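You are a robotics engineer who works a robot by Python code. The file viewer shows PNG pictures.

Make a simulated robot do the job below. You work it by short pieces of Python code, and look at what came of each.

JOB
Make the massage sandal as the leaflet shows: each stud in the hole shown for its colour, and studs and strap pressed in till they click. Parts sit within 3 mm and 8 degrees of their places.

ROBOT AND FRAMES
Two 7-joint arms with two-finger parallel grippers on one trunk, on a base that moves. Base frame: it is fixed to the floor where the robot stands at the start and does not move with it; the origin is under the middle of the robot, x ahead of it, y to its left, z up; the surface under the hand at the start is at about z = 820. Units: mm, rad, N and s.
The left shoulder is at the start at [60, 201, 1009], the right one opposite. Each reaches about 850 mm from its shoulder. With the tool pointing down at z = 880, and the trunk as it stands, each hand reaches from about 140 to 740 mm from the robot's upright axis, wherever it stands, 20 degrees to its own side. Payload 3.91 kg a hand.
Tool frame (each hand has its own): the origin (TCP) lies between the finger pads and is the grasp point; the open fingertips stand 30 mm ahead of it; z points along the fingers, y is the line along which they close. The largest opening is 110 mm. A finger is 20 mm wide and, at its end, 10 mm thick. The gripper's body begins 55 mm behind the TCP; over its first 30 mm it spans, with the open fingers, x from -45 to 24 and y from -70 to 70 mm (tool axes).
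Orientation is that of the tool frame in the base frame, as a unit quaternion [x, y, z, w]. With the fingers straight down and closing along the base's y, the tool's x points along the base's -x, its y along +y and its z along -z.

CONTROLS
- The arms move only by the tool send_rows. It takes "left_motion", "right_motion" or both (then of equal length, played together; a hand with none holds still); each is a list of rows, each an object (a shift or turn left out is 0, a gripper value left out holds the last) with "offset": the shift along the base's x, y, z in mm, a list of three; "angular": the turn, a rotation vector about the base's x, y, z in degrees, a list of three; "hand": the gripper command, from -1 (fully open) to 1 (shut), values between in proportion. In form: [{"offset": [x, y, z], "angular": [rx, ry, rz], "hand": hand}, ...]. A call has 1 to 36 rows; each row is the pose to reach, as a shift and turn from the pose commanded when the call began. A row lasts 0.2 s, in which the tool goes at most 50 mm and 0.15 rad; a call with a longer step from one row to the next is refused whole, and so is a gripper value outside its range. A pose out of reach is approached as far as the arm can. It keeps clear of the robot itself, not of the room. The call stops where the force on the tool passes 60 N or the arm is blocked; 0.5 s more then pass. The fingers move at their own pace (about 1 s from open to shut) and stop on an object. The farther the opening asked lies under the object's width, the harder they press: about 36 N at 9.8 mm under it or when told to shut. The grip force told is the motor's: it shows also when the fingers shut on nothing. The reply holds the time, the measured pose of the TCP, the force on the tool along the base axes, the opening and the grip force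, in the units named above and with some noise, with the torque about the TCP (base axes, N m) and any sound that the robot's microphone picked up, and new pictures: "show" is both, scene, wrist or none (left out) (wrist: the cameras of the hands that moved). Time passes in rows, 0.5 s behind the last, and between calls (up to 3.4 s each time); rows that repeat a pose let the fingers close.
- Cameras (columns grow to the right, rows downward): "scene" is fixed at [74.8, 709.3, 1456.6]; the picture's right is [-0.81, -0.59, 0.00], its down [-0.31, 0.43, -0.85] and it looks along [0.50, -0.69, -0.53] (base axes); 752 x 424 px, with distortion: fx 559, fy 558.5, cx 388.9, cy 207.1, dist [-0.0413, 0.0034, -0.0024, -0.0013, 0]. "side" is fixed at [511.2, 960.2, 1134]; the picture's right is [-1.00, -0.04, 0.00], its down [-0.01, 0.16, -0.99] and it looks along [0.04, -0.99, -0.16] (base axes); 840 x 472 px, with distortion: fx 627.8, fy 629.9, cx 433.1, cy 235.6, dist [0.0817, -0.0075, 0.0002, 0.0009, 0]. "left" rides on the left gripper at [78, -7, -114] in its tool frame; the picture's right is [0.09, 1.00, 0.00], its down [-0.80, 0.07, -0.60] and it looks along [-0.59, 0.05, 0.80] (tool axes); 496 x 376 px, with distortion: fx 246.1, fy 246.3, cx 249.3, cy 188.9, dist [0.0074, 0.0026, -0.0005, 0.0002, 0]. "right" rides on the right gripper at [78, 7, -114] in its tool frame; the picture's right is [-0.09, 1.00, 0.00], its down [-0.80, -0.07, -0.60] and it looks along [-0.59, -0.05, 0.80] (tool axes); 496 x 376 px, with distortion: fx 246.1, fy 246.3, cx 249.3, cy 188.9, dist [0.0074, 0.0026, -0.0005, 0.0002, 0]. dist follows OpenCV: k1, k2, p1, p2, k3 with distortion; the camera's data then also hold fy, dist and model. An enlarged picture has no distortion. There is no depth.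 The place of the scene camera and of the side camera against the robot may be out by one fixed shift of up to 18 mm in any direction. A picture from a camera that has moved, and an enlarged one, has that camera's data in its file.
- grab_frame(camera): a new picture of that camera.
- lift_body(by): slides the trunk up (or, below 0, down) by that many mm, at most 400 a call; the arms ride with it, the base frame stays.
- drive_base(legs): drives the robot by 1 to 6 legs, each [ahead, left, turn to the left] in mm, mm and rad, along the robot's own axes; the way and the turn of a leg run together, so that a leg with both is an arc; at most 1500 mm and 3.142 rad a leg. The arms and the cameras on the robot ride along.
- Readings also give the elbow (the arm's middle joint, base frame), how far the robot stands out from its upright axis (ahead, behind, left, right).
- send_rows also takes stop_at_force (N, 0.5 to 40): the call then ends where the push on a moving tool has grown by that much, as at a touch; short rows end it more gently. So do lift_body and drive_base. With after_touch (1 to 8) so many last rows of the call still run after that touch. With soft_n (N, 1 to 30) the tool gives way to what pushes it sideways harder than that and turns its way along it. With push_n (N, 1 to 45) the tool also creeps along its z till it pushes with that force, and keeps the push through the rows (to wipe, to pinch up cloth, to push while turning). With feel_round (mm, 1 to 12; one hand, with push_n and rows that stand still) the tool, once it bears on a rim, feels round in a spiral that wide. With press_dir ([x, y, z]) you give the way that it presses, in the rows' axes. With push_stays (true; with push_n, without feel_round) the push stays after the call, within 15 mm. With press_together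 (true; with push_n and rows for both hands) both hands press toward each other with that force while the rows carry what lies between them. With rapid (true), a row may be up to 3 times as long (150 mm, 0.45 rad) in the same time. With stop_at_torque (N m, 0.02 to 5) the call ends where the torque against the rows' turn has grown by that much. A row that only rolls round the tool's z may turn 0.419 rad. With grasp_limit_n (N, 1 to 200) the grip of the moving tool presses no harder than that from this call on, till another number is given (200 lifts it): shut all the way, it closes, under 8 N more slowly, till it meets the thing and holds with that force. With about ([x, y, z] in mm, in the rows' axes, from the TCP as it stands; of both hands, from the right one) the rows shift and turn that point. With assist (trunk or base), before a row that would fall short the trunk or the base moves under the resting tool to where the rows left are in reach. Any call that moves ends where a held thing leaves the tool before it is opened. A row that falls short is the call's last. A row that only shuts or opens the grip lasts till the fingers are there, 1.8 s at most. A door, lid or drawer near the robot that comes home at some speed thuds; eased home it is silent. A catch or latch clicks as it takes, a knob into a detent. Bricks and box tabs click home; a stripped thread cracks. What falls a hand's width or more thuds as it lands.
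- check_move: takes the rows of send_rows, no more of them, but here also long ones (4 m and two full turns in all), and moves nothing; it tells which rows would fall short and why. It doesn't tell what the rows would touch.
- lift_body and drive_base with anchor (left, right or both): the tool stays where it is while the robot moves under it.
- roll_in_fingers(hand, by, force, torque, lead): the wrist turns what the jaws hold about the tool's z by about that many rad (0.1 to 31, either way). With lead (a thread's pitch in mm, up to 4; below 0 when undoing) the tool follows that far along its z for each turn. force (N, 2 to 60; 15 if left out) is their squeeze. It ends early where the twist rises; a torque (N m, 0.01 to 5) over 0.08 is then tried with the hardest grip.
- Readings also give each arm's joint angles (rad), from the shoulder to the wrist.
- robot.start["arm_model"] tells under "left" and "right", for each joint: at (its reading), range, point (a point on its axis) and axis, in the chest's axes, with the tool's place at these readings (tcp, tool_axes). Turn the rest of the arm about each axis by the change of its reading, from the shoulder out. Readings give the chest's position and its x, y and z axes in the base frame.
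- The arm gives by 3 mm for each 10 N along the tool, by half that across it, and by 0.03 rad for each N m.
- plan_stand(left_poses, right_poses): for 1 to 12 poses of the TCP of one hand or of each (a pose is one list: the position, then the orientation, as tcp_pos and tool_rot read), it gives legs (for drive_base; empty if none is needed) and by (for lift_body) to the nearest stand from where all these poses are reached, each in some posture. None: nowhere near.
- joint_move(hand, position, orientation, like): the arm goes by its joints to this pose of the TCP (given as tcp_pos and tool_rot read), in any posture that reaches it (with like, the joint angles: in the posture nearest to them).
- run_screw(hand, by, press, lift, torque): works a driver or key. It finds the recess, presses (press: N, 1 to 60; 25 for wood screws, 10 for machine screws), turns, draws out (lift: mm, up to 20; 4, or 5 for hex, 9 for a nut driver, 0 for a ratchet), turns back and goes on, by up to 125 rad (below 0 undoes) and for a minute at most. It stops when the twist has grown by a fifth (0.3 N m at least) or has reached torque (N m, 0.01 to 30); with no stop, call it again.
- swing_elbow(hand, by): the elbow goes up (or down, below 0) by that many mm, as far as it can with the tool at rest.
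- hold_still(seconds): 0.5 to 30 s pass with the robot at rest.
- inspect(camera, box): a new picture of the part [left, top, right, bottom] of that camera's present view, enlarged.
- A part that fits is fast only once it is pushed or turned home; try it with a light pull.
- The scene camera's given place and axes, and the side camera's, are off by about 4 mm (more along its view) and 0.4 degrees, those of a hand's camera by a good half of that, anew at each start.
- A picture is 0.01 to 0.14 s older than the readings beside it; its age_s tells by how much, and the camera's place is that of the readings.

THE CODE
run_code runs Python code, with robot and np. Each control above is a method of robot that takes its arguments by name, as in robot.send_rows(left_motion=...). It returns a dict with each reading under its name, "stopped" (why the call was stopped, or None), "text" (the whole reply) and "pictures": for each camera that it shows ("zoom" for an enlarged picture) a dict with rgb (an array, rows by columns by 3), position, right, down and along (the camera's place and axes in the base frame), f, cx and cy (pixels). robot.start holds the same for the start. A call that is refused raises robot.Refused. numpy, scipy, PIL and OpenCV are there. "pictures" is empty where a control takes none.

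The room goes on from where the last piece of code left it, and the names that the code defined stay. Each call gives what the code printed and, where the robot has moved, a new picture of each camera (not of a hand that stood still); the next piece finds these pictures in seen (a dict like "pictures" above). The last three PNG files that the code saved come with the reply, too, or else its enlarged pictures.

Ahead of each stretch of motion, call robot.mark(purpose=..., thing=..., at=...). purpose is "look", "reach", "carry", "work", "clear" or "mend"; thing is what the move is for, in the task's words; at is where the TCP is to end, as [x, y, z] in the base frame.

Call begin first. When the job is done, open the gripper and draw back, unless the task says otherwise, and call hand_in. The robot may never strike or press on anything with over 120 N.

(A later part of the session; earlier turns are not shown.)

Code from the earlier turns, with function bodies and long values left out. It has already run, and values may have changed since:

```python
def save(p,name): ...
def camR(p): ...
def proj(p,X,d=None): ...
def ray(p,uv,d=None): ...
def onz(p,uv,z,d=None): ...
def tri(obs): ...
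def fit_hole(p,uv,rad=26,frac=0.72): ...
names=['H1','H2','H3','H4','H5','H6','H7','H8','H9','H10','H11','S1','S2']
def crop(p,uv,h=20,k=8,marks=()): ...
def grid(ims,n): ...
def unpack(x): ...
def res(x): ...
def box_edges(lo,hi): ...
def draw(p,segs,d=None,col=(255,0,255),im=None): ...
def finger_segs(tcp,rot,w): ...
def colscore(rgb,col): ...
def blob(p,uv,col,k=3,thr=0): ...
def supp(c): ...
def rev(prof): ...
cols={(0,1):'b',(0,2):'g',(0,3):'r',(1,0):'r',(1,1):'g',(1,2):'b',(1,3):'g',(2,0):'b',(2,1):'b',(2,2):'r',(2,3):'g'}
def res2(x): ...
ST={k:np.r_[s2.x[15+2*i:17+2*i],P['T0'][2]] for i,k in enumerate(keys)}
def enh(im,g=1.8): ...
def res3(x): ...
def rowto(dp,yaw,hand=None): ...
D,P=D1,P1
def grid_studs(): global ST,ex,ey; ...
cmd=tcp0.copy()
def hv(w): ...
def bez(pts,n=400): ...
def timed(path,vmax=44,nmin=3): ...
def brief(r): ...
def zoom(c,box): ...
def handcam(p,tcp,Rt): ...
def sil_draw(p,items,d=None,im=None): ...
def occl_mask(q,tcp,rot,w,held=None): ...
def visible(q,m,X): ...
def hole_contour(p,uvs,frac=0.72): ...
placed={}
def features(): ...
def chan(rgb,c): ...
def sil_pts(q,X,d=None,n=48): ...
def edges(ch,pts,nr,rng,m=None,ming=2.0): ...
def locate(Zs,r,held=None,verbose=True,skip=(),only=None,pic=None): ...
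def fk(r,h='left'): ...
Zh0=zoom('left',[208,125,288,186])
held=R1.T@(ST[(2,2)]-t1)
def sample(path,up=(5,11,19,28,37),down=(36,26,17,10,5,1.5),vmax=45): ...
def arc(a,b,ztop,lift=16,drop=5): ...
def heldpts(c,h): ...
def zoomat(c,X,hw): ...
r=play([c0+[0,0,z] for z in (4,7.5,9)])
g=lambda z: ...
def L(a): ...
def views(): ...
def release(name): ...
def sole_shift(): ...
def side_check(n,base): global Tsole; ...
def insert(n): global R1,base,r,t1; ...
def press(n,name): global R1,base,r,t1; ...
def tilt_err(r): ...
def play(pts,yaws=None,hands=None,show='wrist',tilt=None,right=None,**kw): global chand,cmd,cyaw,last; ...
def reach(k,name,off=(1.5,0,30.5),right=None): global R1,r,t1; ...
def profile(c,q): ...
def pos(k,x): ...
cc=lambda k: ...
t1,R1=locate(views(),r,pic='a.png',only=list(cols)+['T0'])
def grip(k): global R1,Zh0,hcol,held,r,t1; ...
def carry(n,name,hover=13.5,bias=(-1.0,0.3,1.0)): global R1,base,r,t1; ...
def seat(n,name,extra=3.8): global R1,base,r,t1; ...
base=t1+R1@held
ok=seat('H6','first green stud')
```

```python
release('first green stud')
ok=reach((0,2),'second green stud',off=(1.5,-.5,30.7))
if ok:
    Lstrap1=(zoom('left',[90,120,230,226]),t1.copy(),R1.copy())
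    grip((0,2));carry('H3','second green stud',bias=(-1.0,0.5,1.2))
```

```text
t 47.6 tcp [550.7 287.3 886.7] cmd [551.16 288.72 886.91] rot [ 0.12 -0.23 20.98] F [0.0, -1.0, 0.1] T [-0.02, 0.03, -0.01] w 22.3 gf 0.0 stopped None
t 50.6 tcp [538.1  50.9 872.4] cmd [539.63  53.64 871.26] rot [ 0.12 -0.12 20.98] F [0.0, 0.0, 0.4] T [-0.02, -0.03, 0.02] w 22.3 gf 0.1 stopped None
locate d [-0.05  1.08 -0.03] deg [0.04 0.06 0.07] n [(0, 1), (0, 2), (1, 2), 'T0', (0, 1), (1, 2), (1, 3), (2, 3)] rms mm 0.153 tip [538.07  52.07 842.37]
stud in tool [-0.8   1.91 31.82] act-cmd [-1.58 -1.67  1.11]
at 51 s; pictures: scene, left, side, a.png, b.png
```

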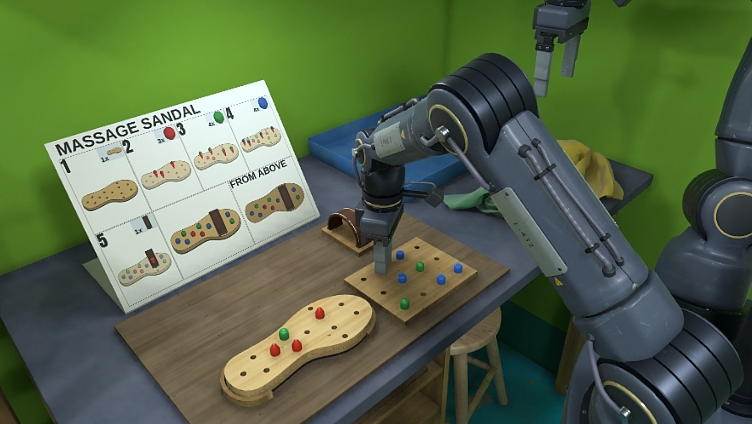

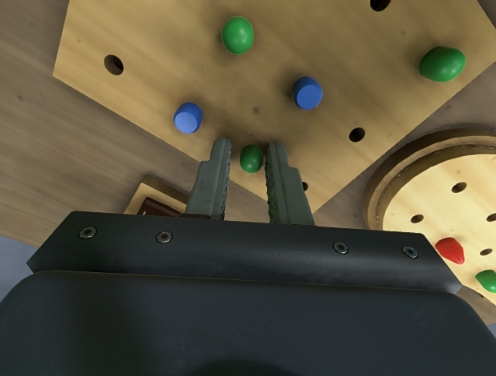

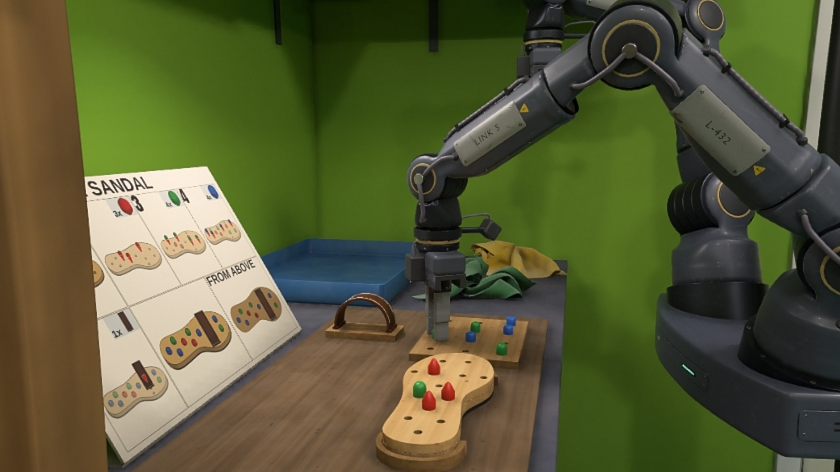

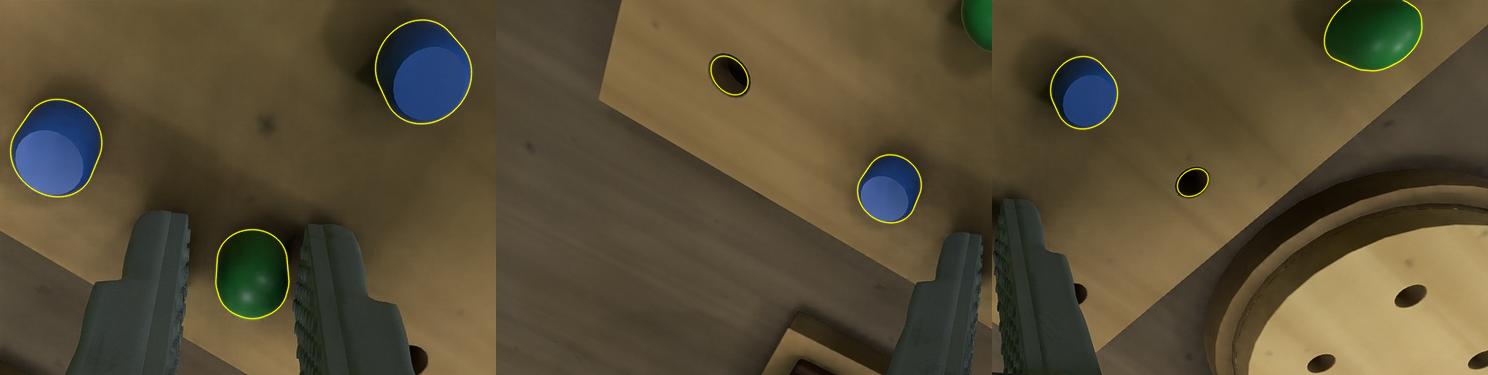

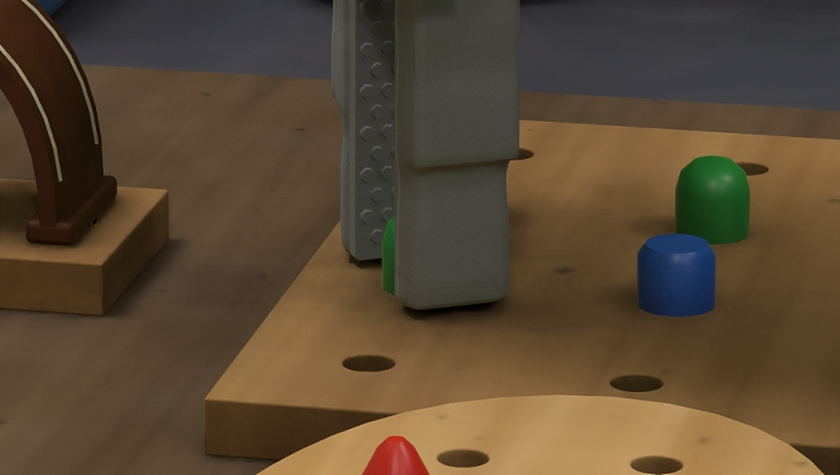

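```python
def reach(k,name,off=(1.5,0,30.7)):
    global t1,R1,r
    tg=ST[k]+off
    robot.mark(purpose='reach',thing=name,at=L(tg))
    pts,e=sample(arc(cmd,tg,925,lift=17,drop=22))
    te=tilt_err(last)
    r=play(pts,tilt=e[:,None]*te if np.linalg.norm(te)>0.3 else None,hands=[None]*3+[hv(26)]*(len(pts)-3))
    t1,R1=locate(views(),r,pic='a.png',only=list(cols)+['T0'])
    h=R1.T@(ST[k]-t1);print('stud in tool',h,'act-cmd',t1-cmd)
    save(zoomat('side',ST[k]+[0,0,10],55),'b.png')
    return abs(h[0])<3.5 and abs(h[1])<3 and 30.3<h[2]<34.5 and r['stopped'] is None
grip((0,2));carry('H3','second green stud',bias=(-1.2,0.0,1.2))
```

```text
t 51.5 tcp [538.9  53.4 871.7] cmd [538.89  55.57 871.34] rot [ 0.23 -0.12 20.98] F [1.0, 0.2, -0.2] T [0.02, 0.02, -0.02] w 13.0 gf 36.1 stopped None
locate d [-0.23  0.44  0.78] deg [ 0.03 -0.01  0.07] n [(0, 1), (1, 2), 'T0', (0, 1), (1, 2), (1, 3), (2, 3)] rms mm 0.144 tip [538.71  53.99 842.48]
stud base in tool [ 0.49  0.35 31.92]
sole shift [ 0.05 -1.21] -0.22 18
t 54.8 tcp [556.3 344.7 896.9] cmd [558.61 343.8  897.96] rot [ 0.23  0.   20.98] F [-0.3, -0.2, -0.5] T [-0.01, -0.01, 0.0] w 13.0 gf 35.7 stopped None
locate d [-0.73  0.05  1.06] deg [-0.13 -0.01  0.24] n ['H1', 'H2', 'H4', 'H4', 'H5', 'H6', 'H7', 'S1', 'H1', 'H2'] rms mm 0.084 tip [555.55 344.8  867.96]
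to go [  1.52   0.33 -12.3 ] act-cmd [-2.7  -0.37 -0.  ]
sole shift [ 0.05 -1.22] -0.21 16
at 55 s; pictures: scene, left, side, a.png, b.png
```

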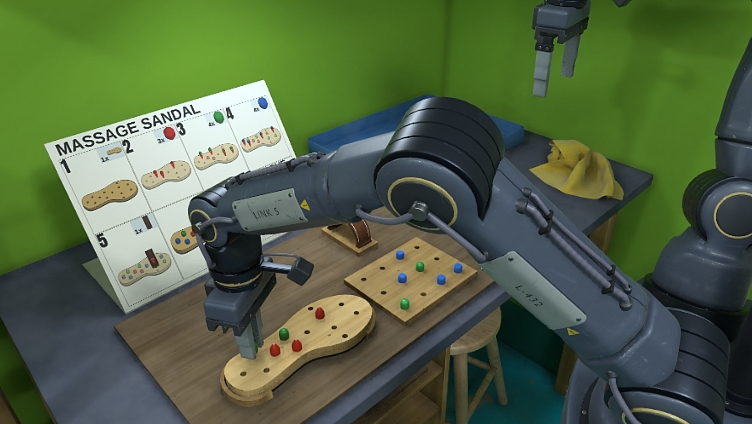

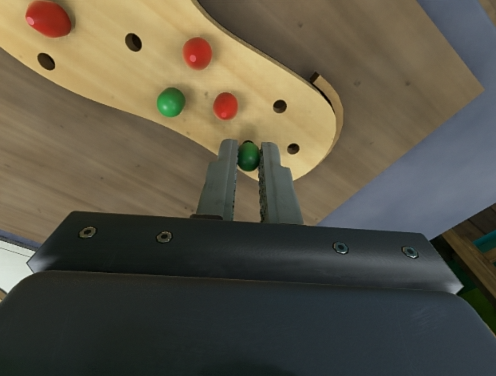

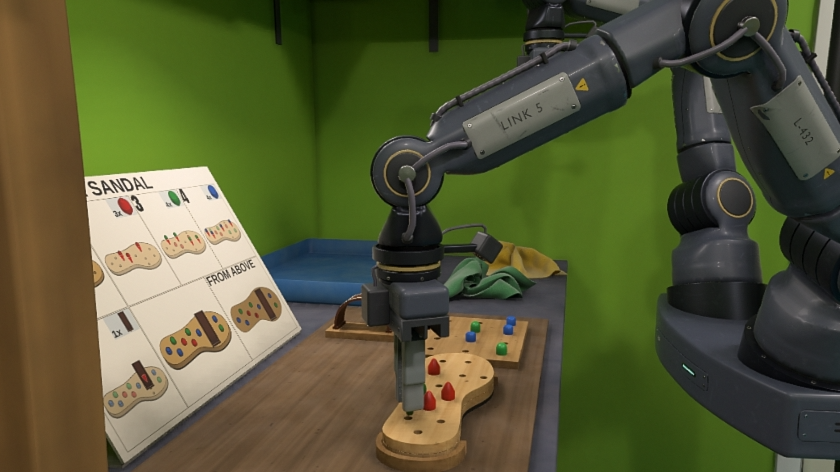

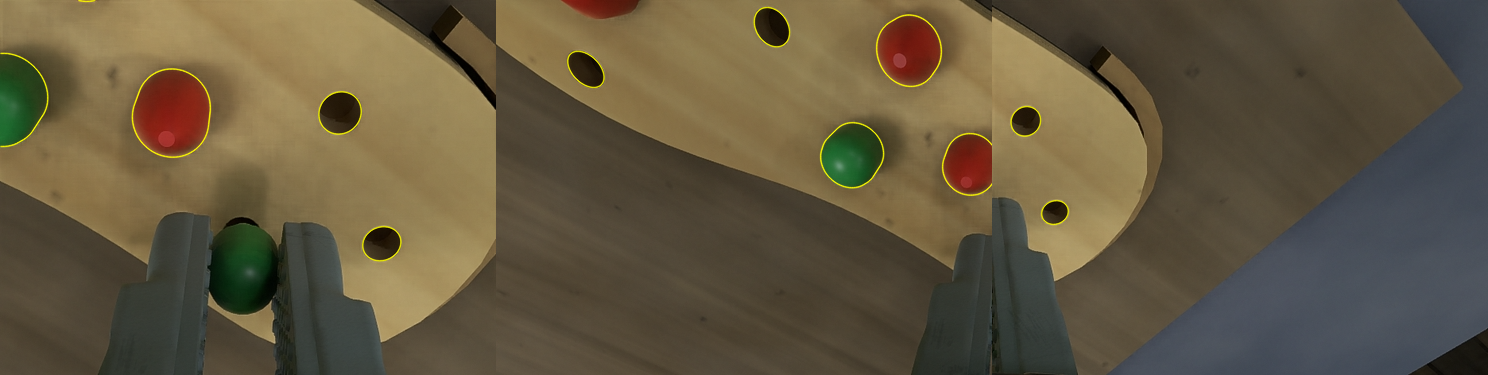

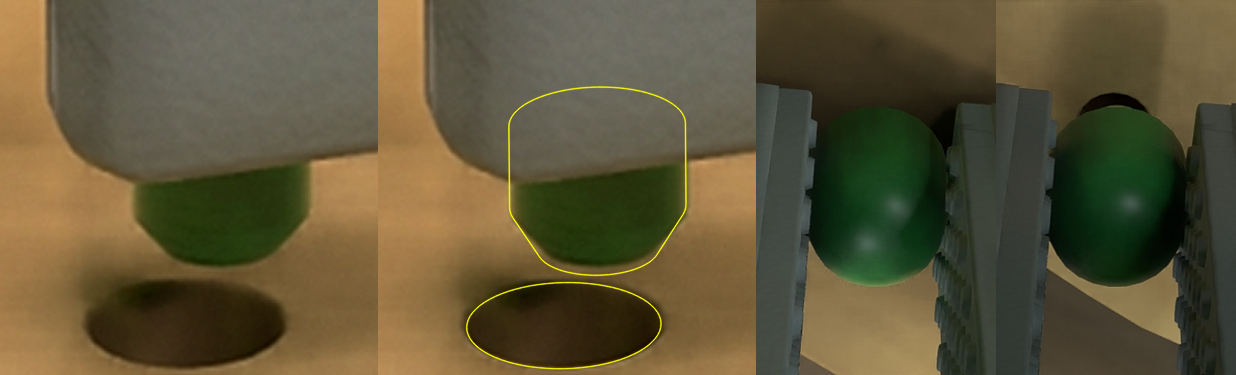

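```python
ok=seat('H3','second green stud');print(ok)
if ok:
    release('second green stud')
    ok=reach((2,3),'third green stud',off=(1.3,0,30.7))
    if ok:
        grip((2,3));carry('H11','third green stud',bias=(-1.3,0.0,1.1))
```

```text
t 56.5 tcp [557.3 344.6 884.9] cmd [560.13 344.13 881.87] rot [ 0.23 -0.12 20.98] F [-1.2, 0.9, 4.9] T [0.0, -0.02, -0.02] w 13.0 gf 36.0 stopped None
HEARD snap
locate d [-0.26  0.48  0.43] deg [-0.11 -0.    0.24] n ['H1', 'H2', 'H4', 'H4', 'H5', 'H6', 'H7', 'S1', 'H1', 'H2'] rms mm 0.089 tip [557.08 345.16 855.33]
to go [-0.01 -0.03  0.33]
t 57.3 tcp [556.9 345.4 887.9] cmd [560.13 344.13 888.07] rot [ 0.35 -0.23 20.98] F [-0.4, -0.4, -2.6] T [0.1, -0.03, -0.02] w 13.0 gf 36.4 stopped None
locate d [ 0.29  0.   -2.65] deg [-1.1   0.22  0.24] n ['H1', 'H2', 'H4', 'H4', 'H5', 'H6', 'H7', 'S1', 'H1', 'H2'] rms mm 0.088 tip [557.16 345.02 855.25]
after pull [-0.08  0.13  0.4 ]
True
t 58.3 tcp [558.3 344.3 889.1] cmd [560.13 344.13 888.07] rot [ 0.   -0.12 21.09] F [-1.1, 0.0, -0.3] T [-0.01, 0.0, -0.02] w 22.3 gf 0.0 stopped None
t 61.5 tcp [447.5 115.1 872.2] cmd [449.12 116.05 871.26] rot [-0.12 -0.12 21.09] F [0.5, -0.5, 0.7] T [-0.03, -0.01, 0.0] w 26.2 gf 0.0 stopped None
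locate d [0.06 0.76 0.63] deg [-0.03  0.29 -0.13] n [(2, 2), (2, 3), (0, 1), (1, 1), (1, 2), (2, 1), (2, 2)] rms mm 0.117 tip [447.48 115.8  842.83]
stud in tool [-0.42  0.12 32.28] act-cmd [-1.56 -0.19  1.58]
t 62.3 tcp [447.1 115.1 872.6] cmd [449.12 116.05 871.26] rot [ 0.    0.12 21.09] F [0.3, -0.7, -0.5] T [-0.05, 0.02, -0.01] w 13.2 gf 36.4 stopped None
locate d [0.41 0.83 0.68] deg [-0.02  0.08 -0.13] n [(2, 2), (0, 1), (1, 1), (1, 2), (2, 1), (2, 2)] rms mm 0.105 tip [447.41 115.91 843.28]
stud base in tool [-0.45 -0.02 32.72]
sole shift [ 0.4  -0.51] -0.22 16
t 64.7 tcp [493.7 184.7 900.2] cmd [495.55 184.24 898.86] rot [ 0.    0.12 21.09] F [-0.5, 0.7, -0.2] T [0.0, 0.0, -0.01] w 13.2 gf 36.3 stopped None
locate d [ 0.28 -0.21  0.59] deg [ 0.05 -0.03  0.14] n ['H9', 'S2', 'H7', 'H9', 'S2'] rms mm 0.031 tip [493.93 184.51 870.79]
to go [  0.24   0.12 -14.33] act-cmd [-1.49 -0.13  1.93]
sole shift [ 0.39 -0.52] -0.22 15
at 65 s; pictures: scene, left, side, c.png, a.png, b.png
```

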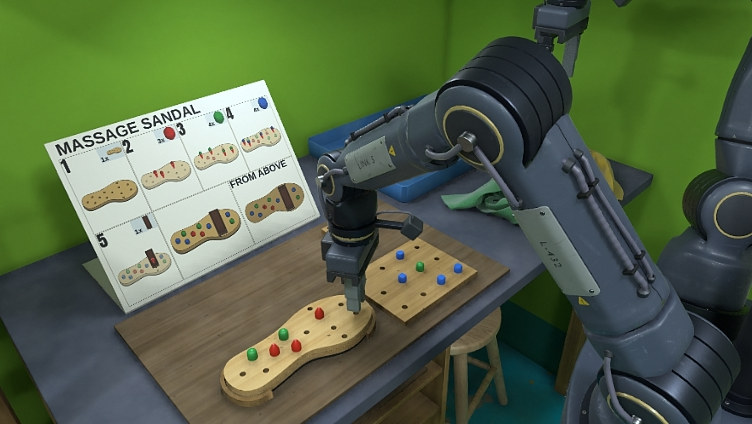

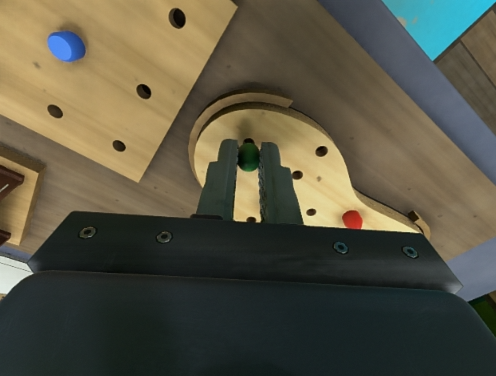

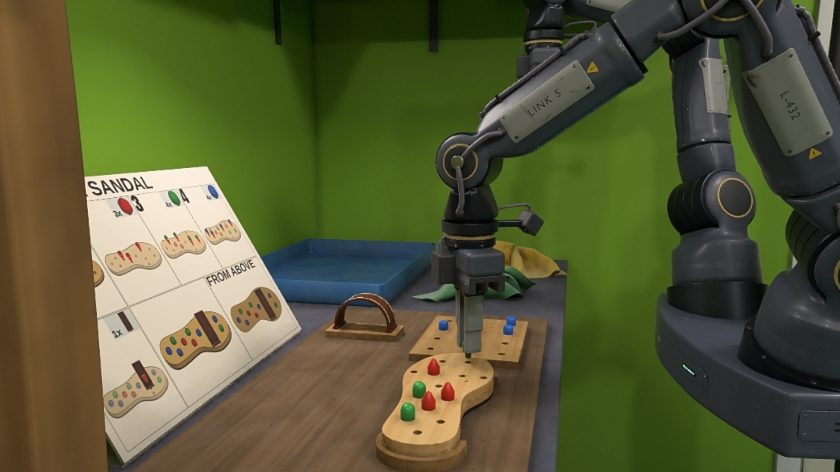

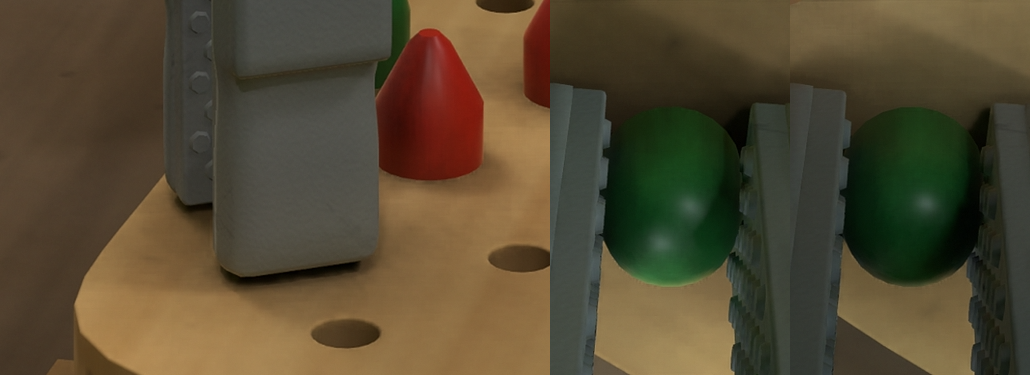

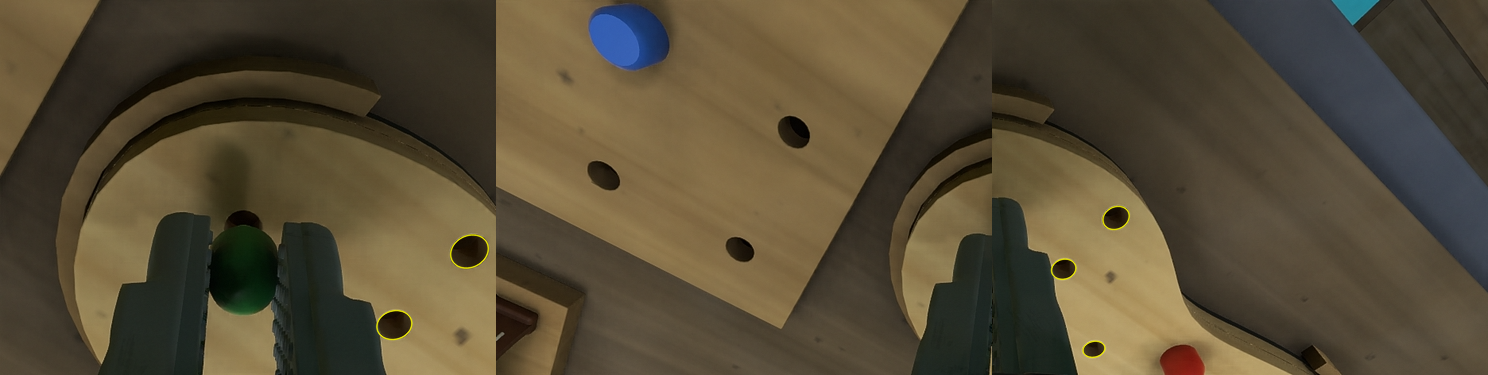

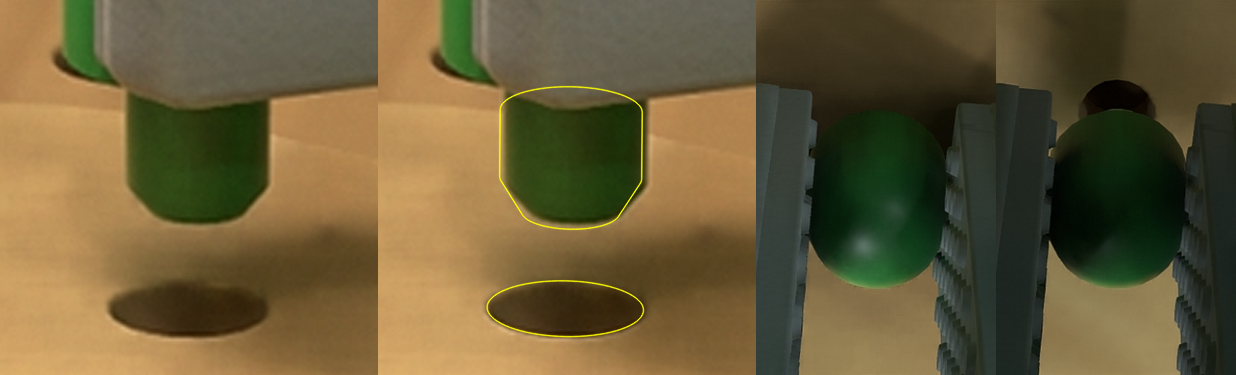

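```python
def seat(n,name,extra=4.3):
    global t1,R1,r,base
    dl=P[n]-base;c0=cmd.copy();xy=dl*[1,1,0];h=-dl[2];gap=h-8.5
    robot.mark(purpose='work',thing=name,at=L(c0+dl))
    zs=[gap*.25,gap*.65,gap+1,gap+4,gap+7,h+1.7,h+extra]
    r=play([c0+xy*f+[0,0,-z] for f,z in zip((.75,1,1,1,1,1,1),zs)],stop_at_force=20,show='none')
    t1,R1=locate(views(),r,held=heldpts(hcol,held),only=[m for m in names if m!=n])
    base=t1+R1@held;print('to go',P[n]-base);b0=base.copy()
    if r['stopped'] or base[2]-P[n][2]>2.5 or np.linalg.norm((base-P[n])[:2])>1.4: return False
    if not r.get('heard'):
        r=play([cmd+[0,0,-2],cmd+[0,0,-3.5]],show='none')
        if not r.get('heard'): print('NO SNAP');return False
    up=0.38*r['left_force'][2]+2.9
    r=play([cmd+[0,0,up*.65],cmd+[0,0,up]],show='none')
    t1,R1=locate(views(),r,held=heldpts(hcol,held),only=[m for m in names if m!=n])
    base=t1+R1@held;print('after pull',P[n]-base)
    Zh=zoom('left',[208,125,288,186]);Z=zoomat('side',P[n]+[0,0,10],55)
    save(np.hstack([Z['rgb'][50:425,150:700],Zh0['rgb'][:,130:370],Zh['rgb'][:,130:370]]),'c.png')
    placed[n]=hcol
    return base[2]-P[n][2]<0.8 and base[2]-b0[2]<0.4 and not r.get('heard') and r['left_force'][2]<-0.8
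held[0]+=.25;base=t1+R1@held
ok=seat('H11','third green stud');print(ok)
if ok:
    release('third green stud')
    ok=reach((1,1),'fourth green stud',off=(1.4,0,30.7))
    if ok:
        grip((1,1));carry('H9','fourth green stud',bias=(-1.4,0.0,1.3))
```

```text
t 66.4 tcp [494.  184.4 886.2] cmd [496.02 184.45 880.24] rot [-0.12 -0.12 20.98] F [-1.7, 0.7, 12.6] T [0.04, 0.03, 0.02] w 13.2 gf 36.2 stopped None
HEARD snap
locate d [ 0.18  0.3  -0.06] deg [-0.   -0.01  0.02] n ['H9', 'S2'] rms mm 0.026 tip [494.25 184.65 856.14]
to go [0.15 0.07 0.32]
t 67.1 tcp [494.1 185.2 888.9] cmd [496.02 184.45 887.92] rot [-0.12  0.12 21.09] F [0.0, -0.1, -2.5] T [-0.07, 0.01, -0.03] w 13.2 gf 36.4 stopped None
locate d [-0.12 -0.73 -1.76] deg [-0.   -0.03  0.06] n ['S2', 'H9', 'S2'] rms mm 0.042 tip [493.95 184.39 857.14]
after pull [ 0.46  0.33 -0.68]
False
at 67 s; pictures: scene, left, side, c.png
```

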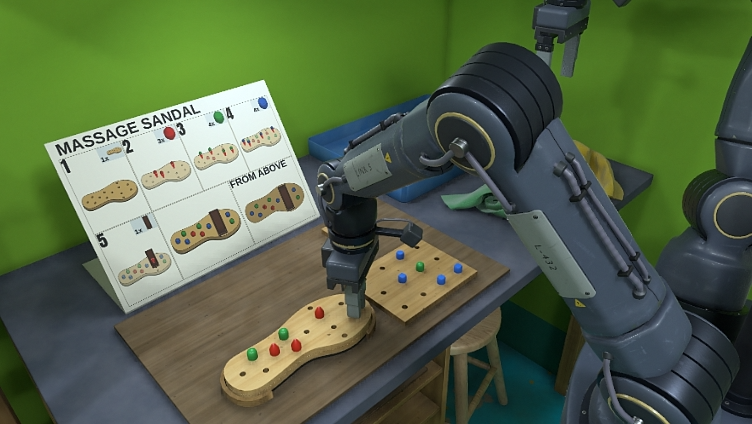

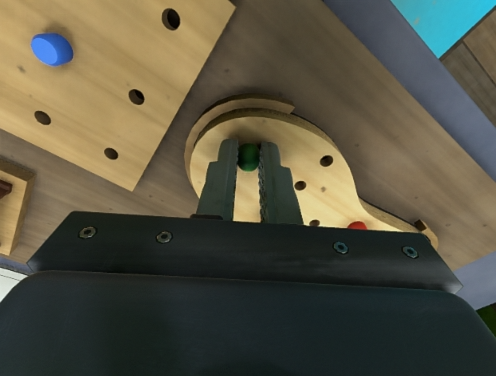

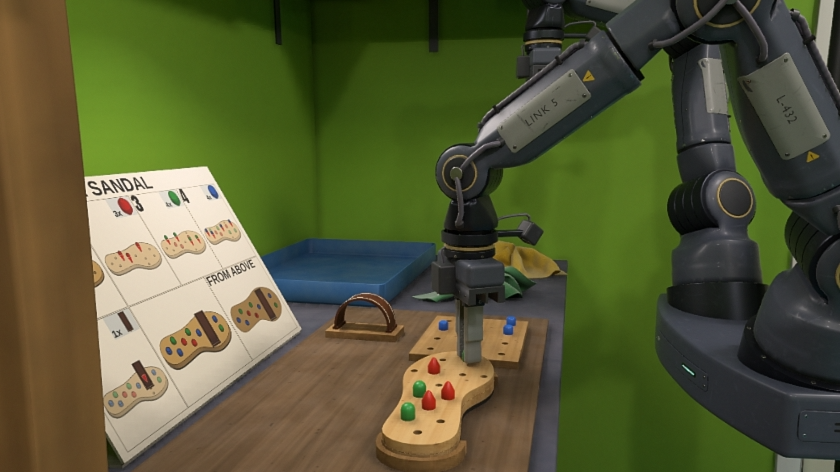

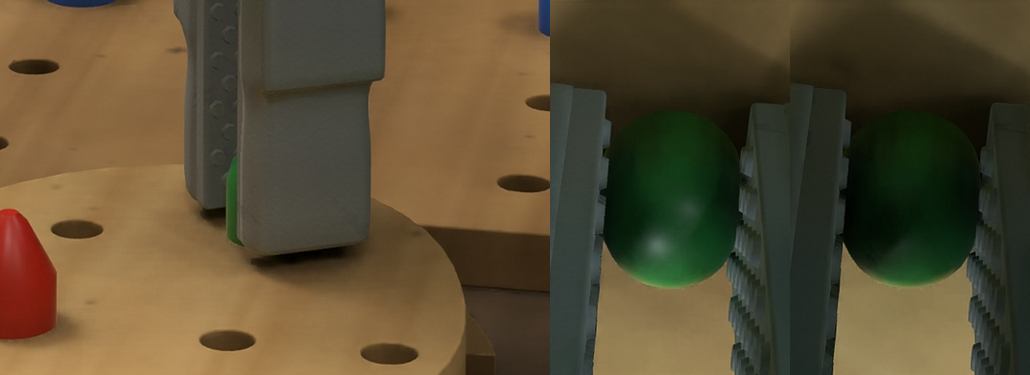

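```python
release('third green stud')
ok=reach((1,1),'fourth green stud',off=(1.4,0,30.7))
save(zoomat('side',P['H11']+[10,0,0],55),'c.png')
if ok:
    grip((1,1));carry('H9','fourth green stud',bias=(-1.4,0.0,1.3))
```

```text
t 67.9 tcp [492.7 184.9 889.5] cmd [496.02 184.45 887.92] rot [-0.23  0.23 21.09] F [-0.2, 0.5, 0.3] T [0.0, 0.01, -0.01] w 22.2 gf 0.1 stopped None
t 70.9 tcp [481.4  19.3 871.1] cmd [482.55  18.72 871.26] rot [ 0.23 -0.12 21.09] F [0.3, -0.2, 0.6] T [-0.02, 0.03, 0.04] w 26.3 gf 0.1 stopped None
locate d [ 0.5  -0.13  0.1 ] deg [-0.02  0.01  0.02] n [(1, 0), (1, 1), (2, 1), 'T0', (1, 0), (1, 3), (2, 1), (2, 2), (2, 3)] rms mm 0.134 tip [481.93  19.29 841.2 ]
stud in tool [ 0.93 -0.25 30.65] act-cmd [-0.65  0.45 -0.05]
t 71.8 tcp [480.2  20.  871. ] cmd [482.58  18.62 872.51] rot [ 0.23  0.   21.09] F [0.3, 0.3, -0.3] T [-0.03, 0.0, -0.01] w 13.6 gf 36.2 stopped None
locate d [ 1.2  -1.02  1.44] deg [0.02 0.02 0.02] n [(1, 0), (2, 1), 'T0', (1, 0), (1, 3), (2, 1), (2, 2), (2, 3)] rms mm 0.135 tip [481.37  19.11 842.44]
stud base in tool [ 0.35 -0.29 31.88]
sole shift [-0.17 -0.37] -0.37 14
t 74.7 tcp [502.  228.6 900.2] cmd [502.99 230.07 897.82] rot [ 0.23  0.   21.09] F [-1.1, 0.7, 0.3] T [0.0, 0.0, -0.01] w 13.6 gf 36.2 stopped None
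locate d [ 0.73  1.21 -0.72] deg [-0.04 -0.02  0.37] n ['H10', 'H11', 'S2', 'H10', 'H11', 'H2', 'H5', 'S2'] rms mm 0.074 tip [502.72 229.91 869.48]
to go [ -0.7    0.37 -13.86] act-cmd [-0.69 -0.47  1.66]
sole shift [-0.18 -0.37] -0.38 12
at 75 s; pictures: scene, left, side, c.png, a.png, b.png
```

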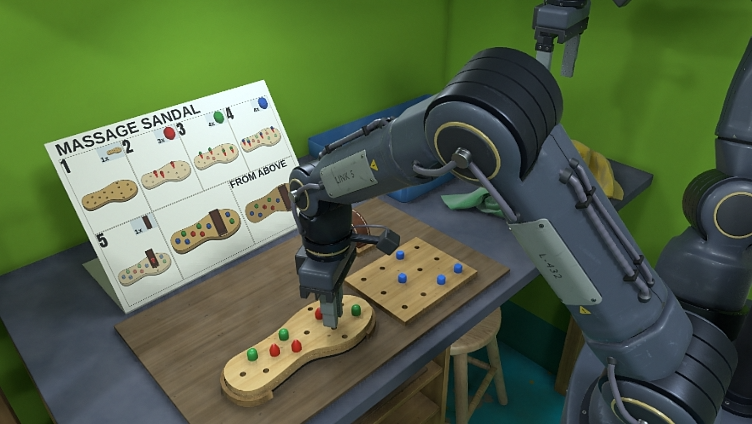

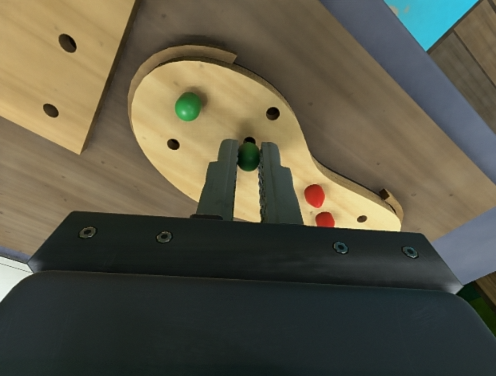

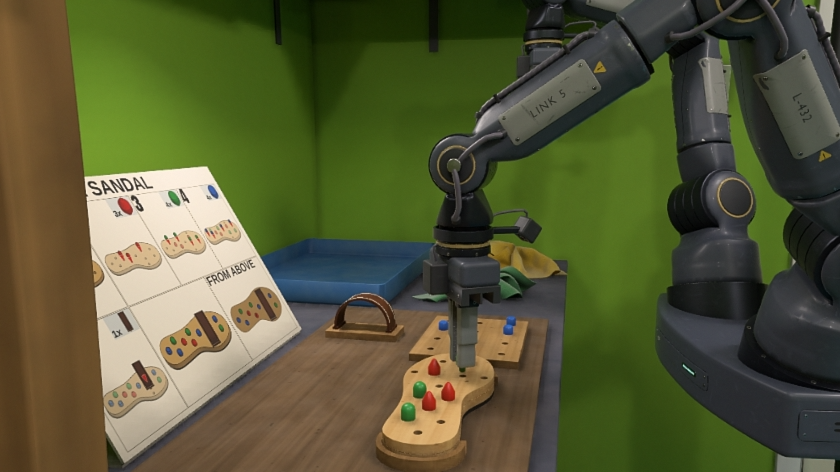

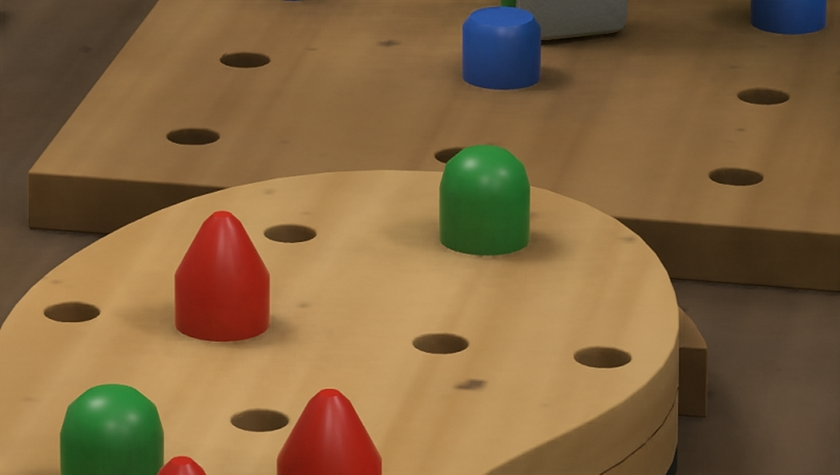

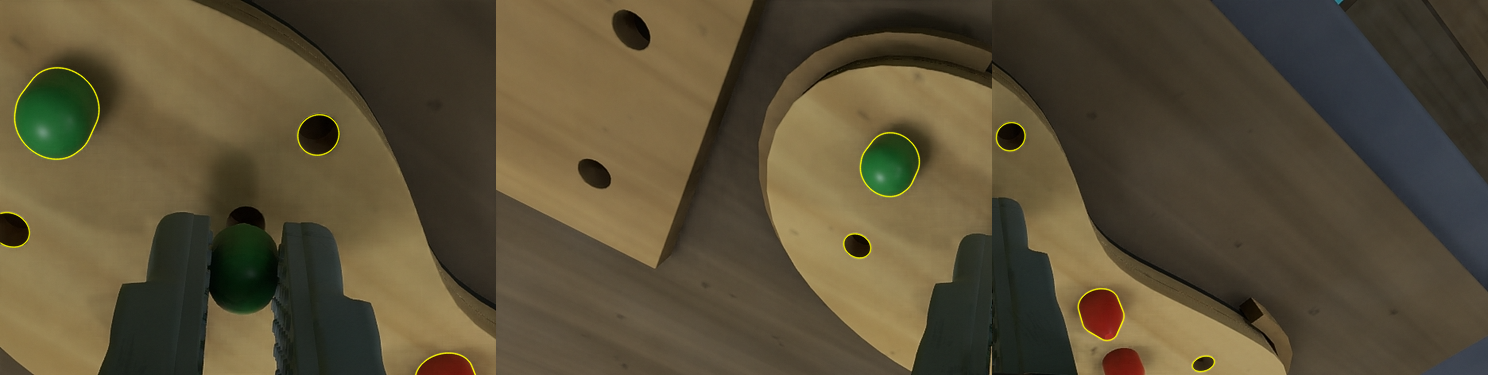

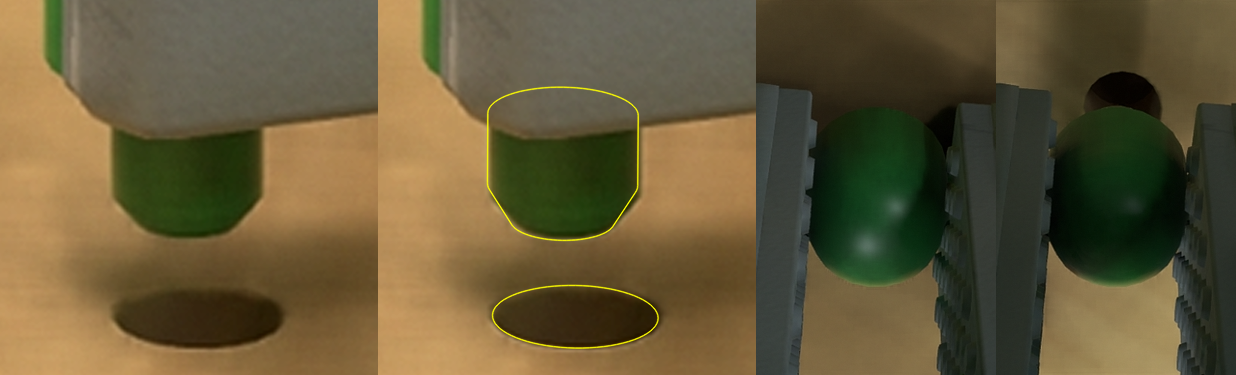

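```python
ok=seat('H9','fourth green stud');print(ok)
if ok:
    release('fourth green stud')
    ok=reach((2,0),'first blue stud',off=(1.1,0,30.9))
    if ok:
        grip((2,0));carry('H10','first blue stud',bias=(-1.2,0.0,1.4))
```

```text
t 76.4 tcp [500.5 230.7 884.1] cmd [502.29 230.44 879.66] rot [ 0.12 -0.23 21.09] F [-0.2, -1.0, 10.8] T [-0.06, 0.05, -0.01] w 13.6 gf 35.7 stopped None
HEARD snap
locate d [ 1.45 -0.6   1.32] deg [-0.09 -0.04  0.39] n ['H11', 'S2', 'H10', 'H11', 'H5', 'S2'] rms mm 0.094 tip [502.07 230.13 855.42]
to go [-0.07  0.15  0.2 ]
t 76.9 tcp [500.2 231.1 884.2] cmd [502.29 230.44 886.66] rot [ 0.    0.   20.98] F [1.3, -0.2, -3.2] T [0.01, -0.05, 0.0] w 13.6 gf 35.4 stopped None
locate d [ 1.78 -0.89  1.25] deg [ 0.03 -0.1   0.55] n ['H11', 'S2', 'H10', 'H11', 'H5', 'S2'] rms mm 0.091 tip [502.03 230.23 855.45]
after pull [-0.02  0.05  0.17]
True
t 78.0 tcp [501.5 231.3 886.6] cmd [502.29 230.44 886.66] rot [ 0.12  0.   21.09] F [0.0, -0.7, 0.9] T [0.0, 0.02, -0.03] w 22.5 gf 0.0 stopped None
t 81.3 tcp [424.1 -17.4 873.6] cmd [425.26 -16.7  871.46] rot [ 0.12  0.   20.98] F [-0.6, -0.4, -0.3] T [0.0, -0.01, -0.01] w 26.4 gf 0.1 stopped None
locate d [0.26 1.16 1.26] deg [-0.03  0.    0.05] n [(2, 0), (2, 2)] rms mm 0.201 tip [424.35 -16.19 844.86]
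stud in tool [ 0.36 -0.42 34.3 ] act-cmd [-0.9   0.47  3.4 ]
t 82.1 tcp [424.8 -15.5 869.9] cmd [425.36 -16.95 869.06] rot [ 0.23  0.12 20.98] F [-0.2, 0.7, 0.2] T [0.01, 0.01, 0.0] w 13.4 gf 36.5 stopped None
locate d [ 0.77  0.56 -0.02] deg [ 0.01 -0.   -0.  ] n [(2, 2)] rms mm 0.05 tip [425.49 -14.83 839.88]
stud base in tool [ 1.92 -1.27 29.32]
sole shift [-0.86  0.87] -0.18 12
t 85.1 tcp [526.9 185.  895.6] cmd [528.6  184.61 895.16] rot [ 0.23 -0.23 20.98] F [-0.4, -0.5, 0.5] T [0.01, -0.02, 0.0] w 13.4 gf 35.9 stopped None
locate d [ 1.67 -2.02  0.38] deg [0.12 0.05 0.24] n ['H11', 'H2', 'H5', 'H7', 'H9', 'H11', 'S2'] rms mm 0.09 tip [528.64 183.18 865.99]
to go [ -0.11   0.57 -12.91] act-cmd [-1.16 -0.76  0.82]
sole shift [-0.87  0.89] -0.19 10
at 85 s; pictures: scene, left, side, c.png, a.png, b.png
```

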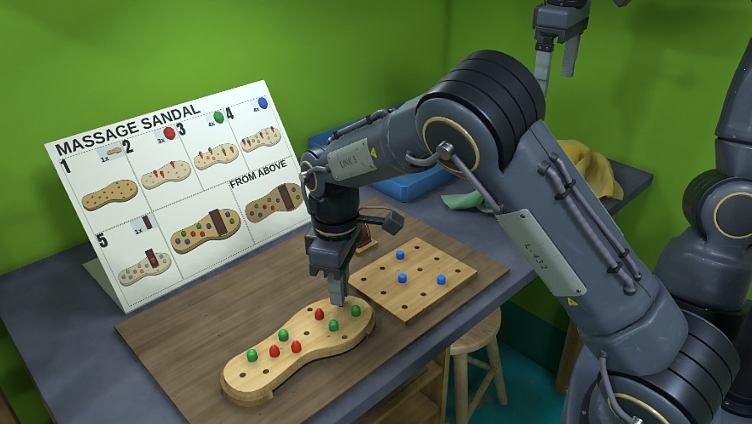

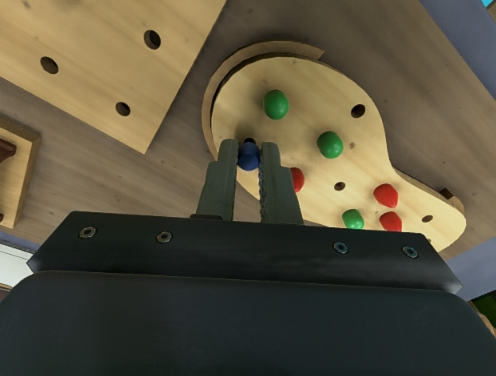

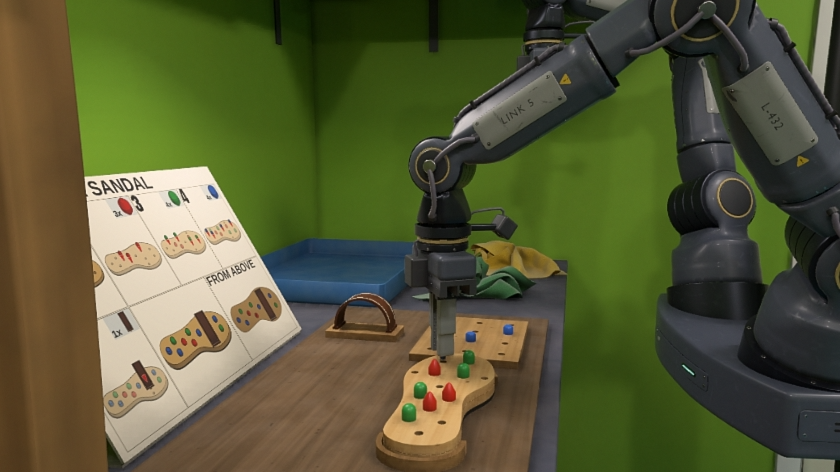

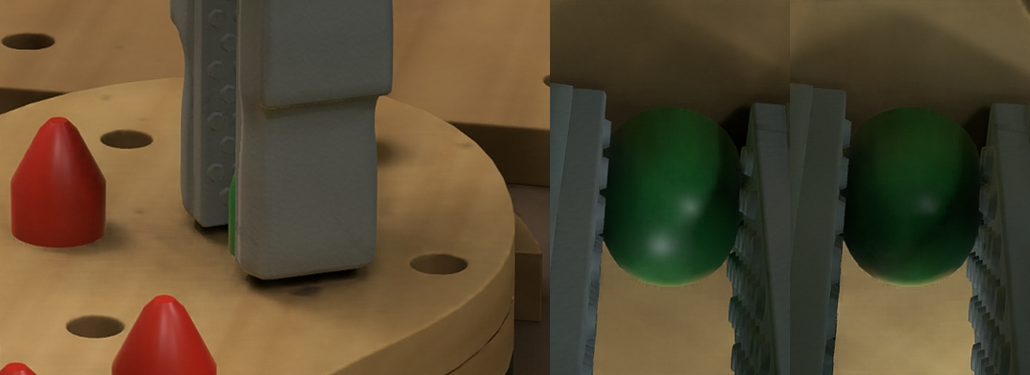

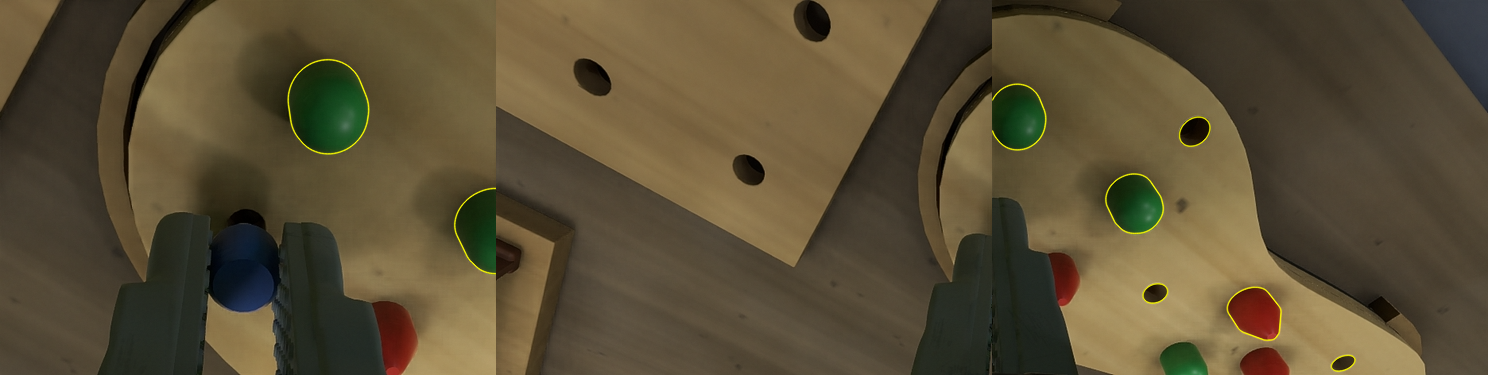

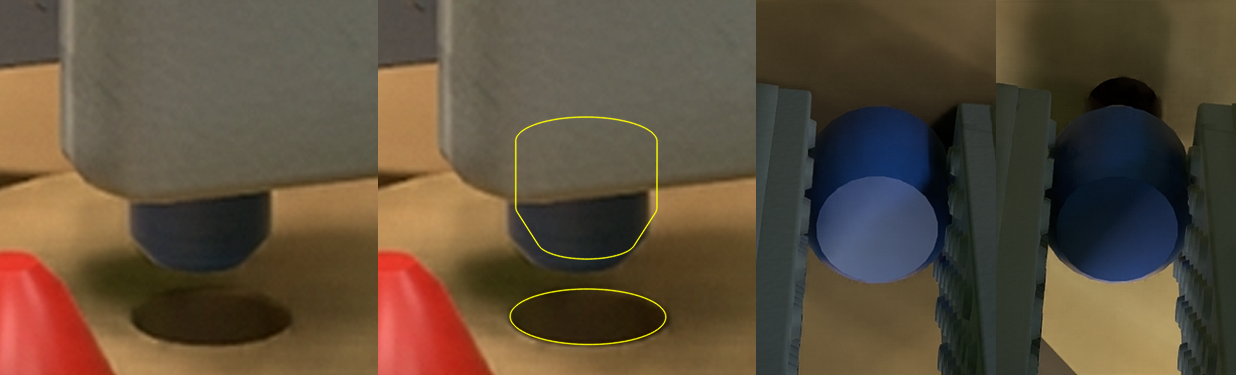

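```python
held[0]=1.42;held[2]=30.1;base=t1+R1@held;print(P['H10']-base)
ok=seat('H10','first blue stud');print(ok)
```

```text
[ -0.58   0.38 -12.14]
t 86.8 tcp [526.6 184.4 882.6] cmd [528.03 184.99 878.72] rot [ 0.23 -0.46 20.98] F [1.3, -0.4, 8.5] T [-0.03, 0.05, 0.0] w 13.4 gf 36.3 stopped None
HEARD snap
locate d [ 1.19 -1.09  1.04] deg [0.02 0.06 0.25] n ['H11', 'H5', 'H7', 'H9', 'H11', 'S2'] rms mm 0.096 tip [527.98 183.48 853.64]
to go [0.09 0.08 0.21]
t 87.6 tcp [527.3 184.4 884. ] cmd [528.03 184.99 884.85] rot [ 0.   -0.23 21.09] F [0.9, -1.2, -2.7] T [-0.18, -0.04, -0.03] w 13.4 gf 36.0 stopped None
locate d [ 0.57 -1.17 -0.04] deg [0.29 0.11 0.13] n ['H11', 'H5', 'H7', 'H9', 'H11', 'S2'] rms mm 0.095 tip [527.93 183.4  853.96]
after pull [ 0.14  0.16 -0.11]
True
at 88 s; pictures: scene, left, side, c.png
```

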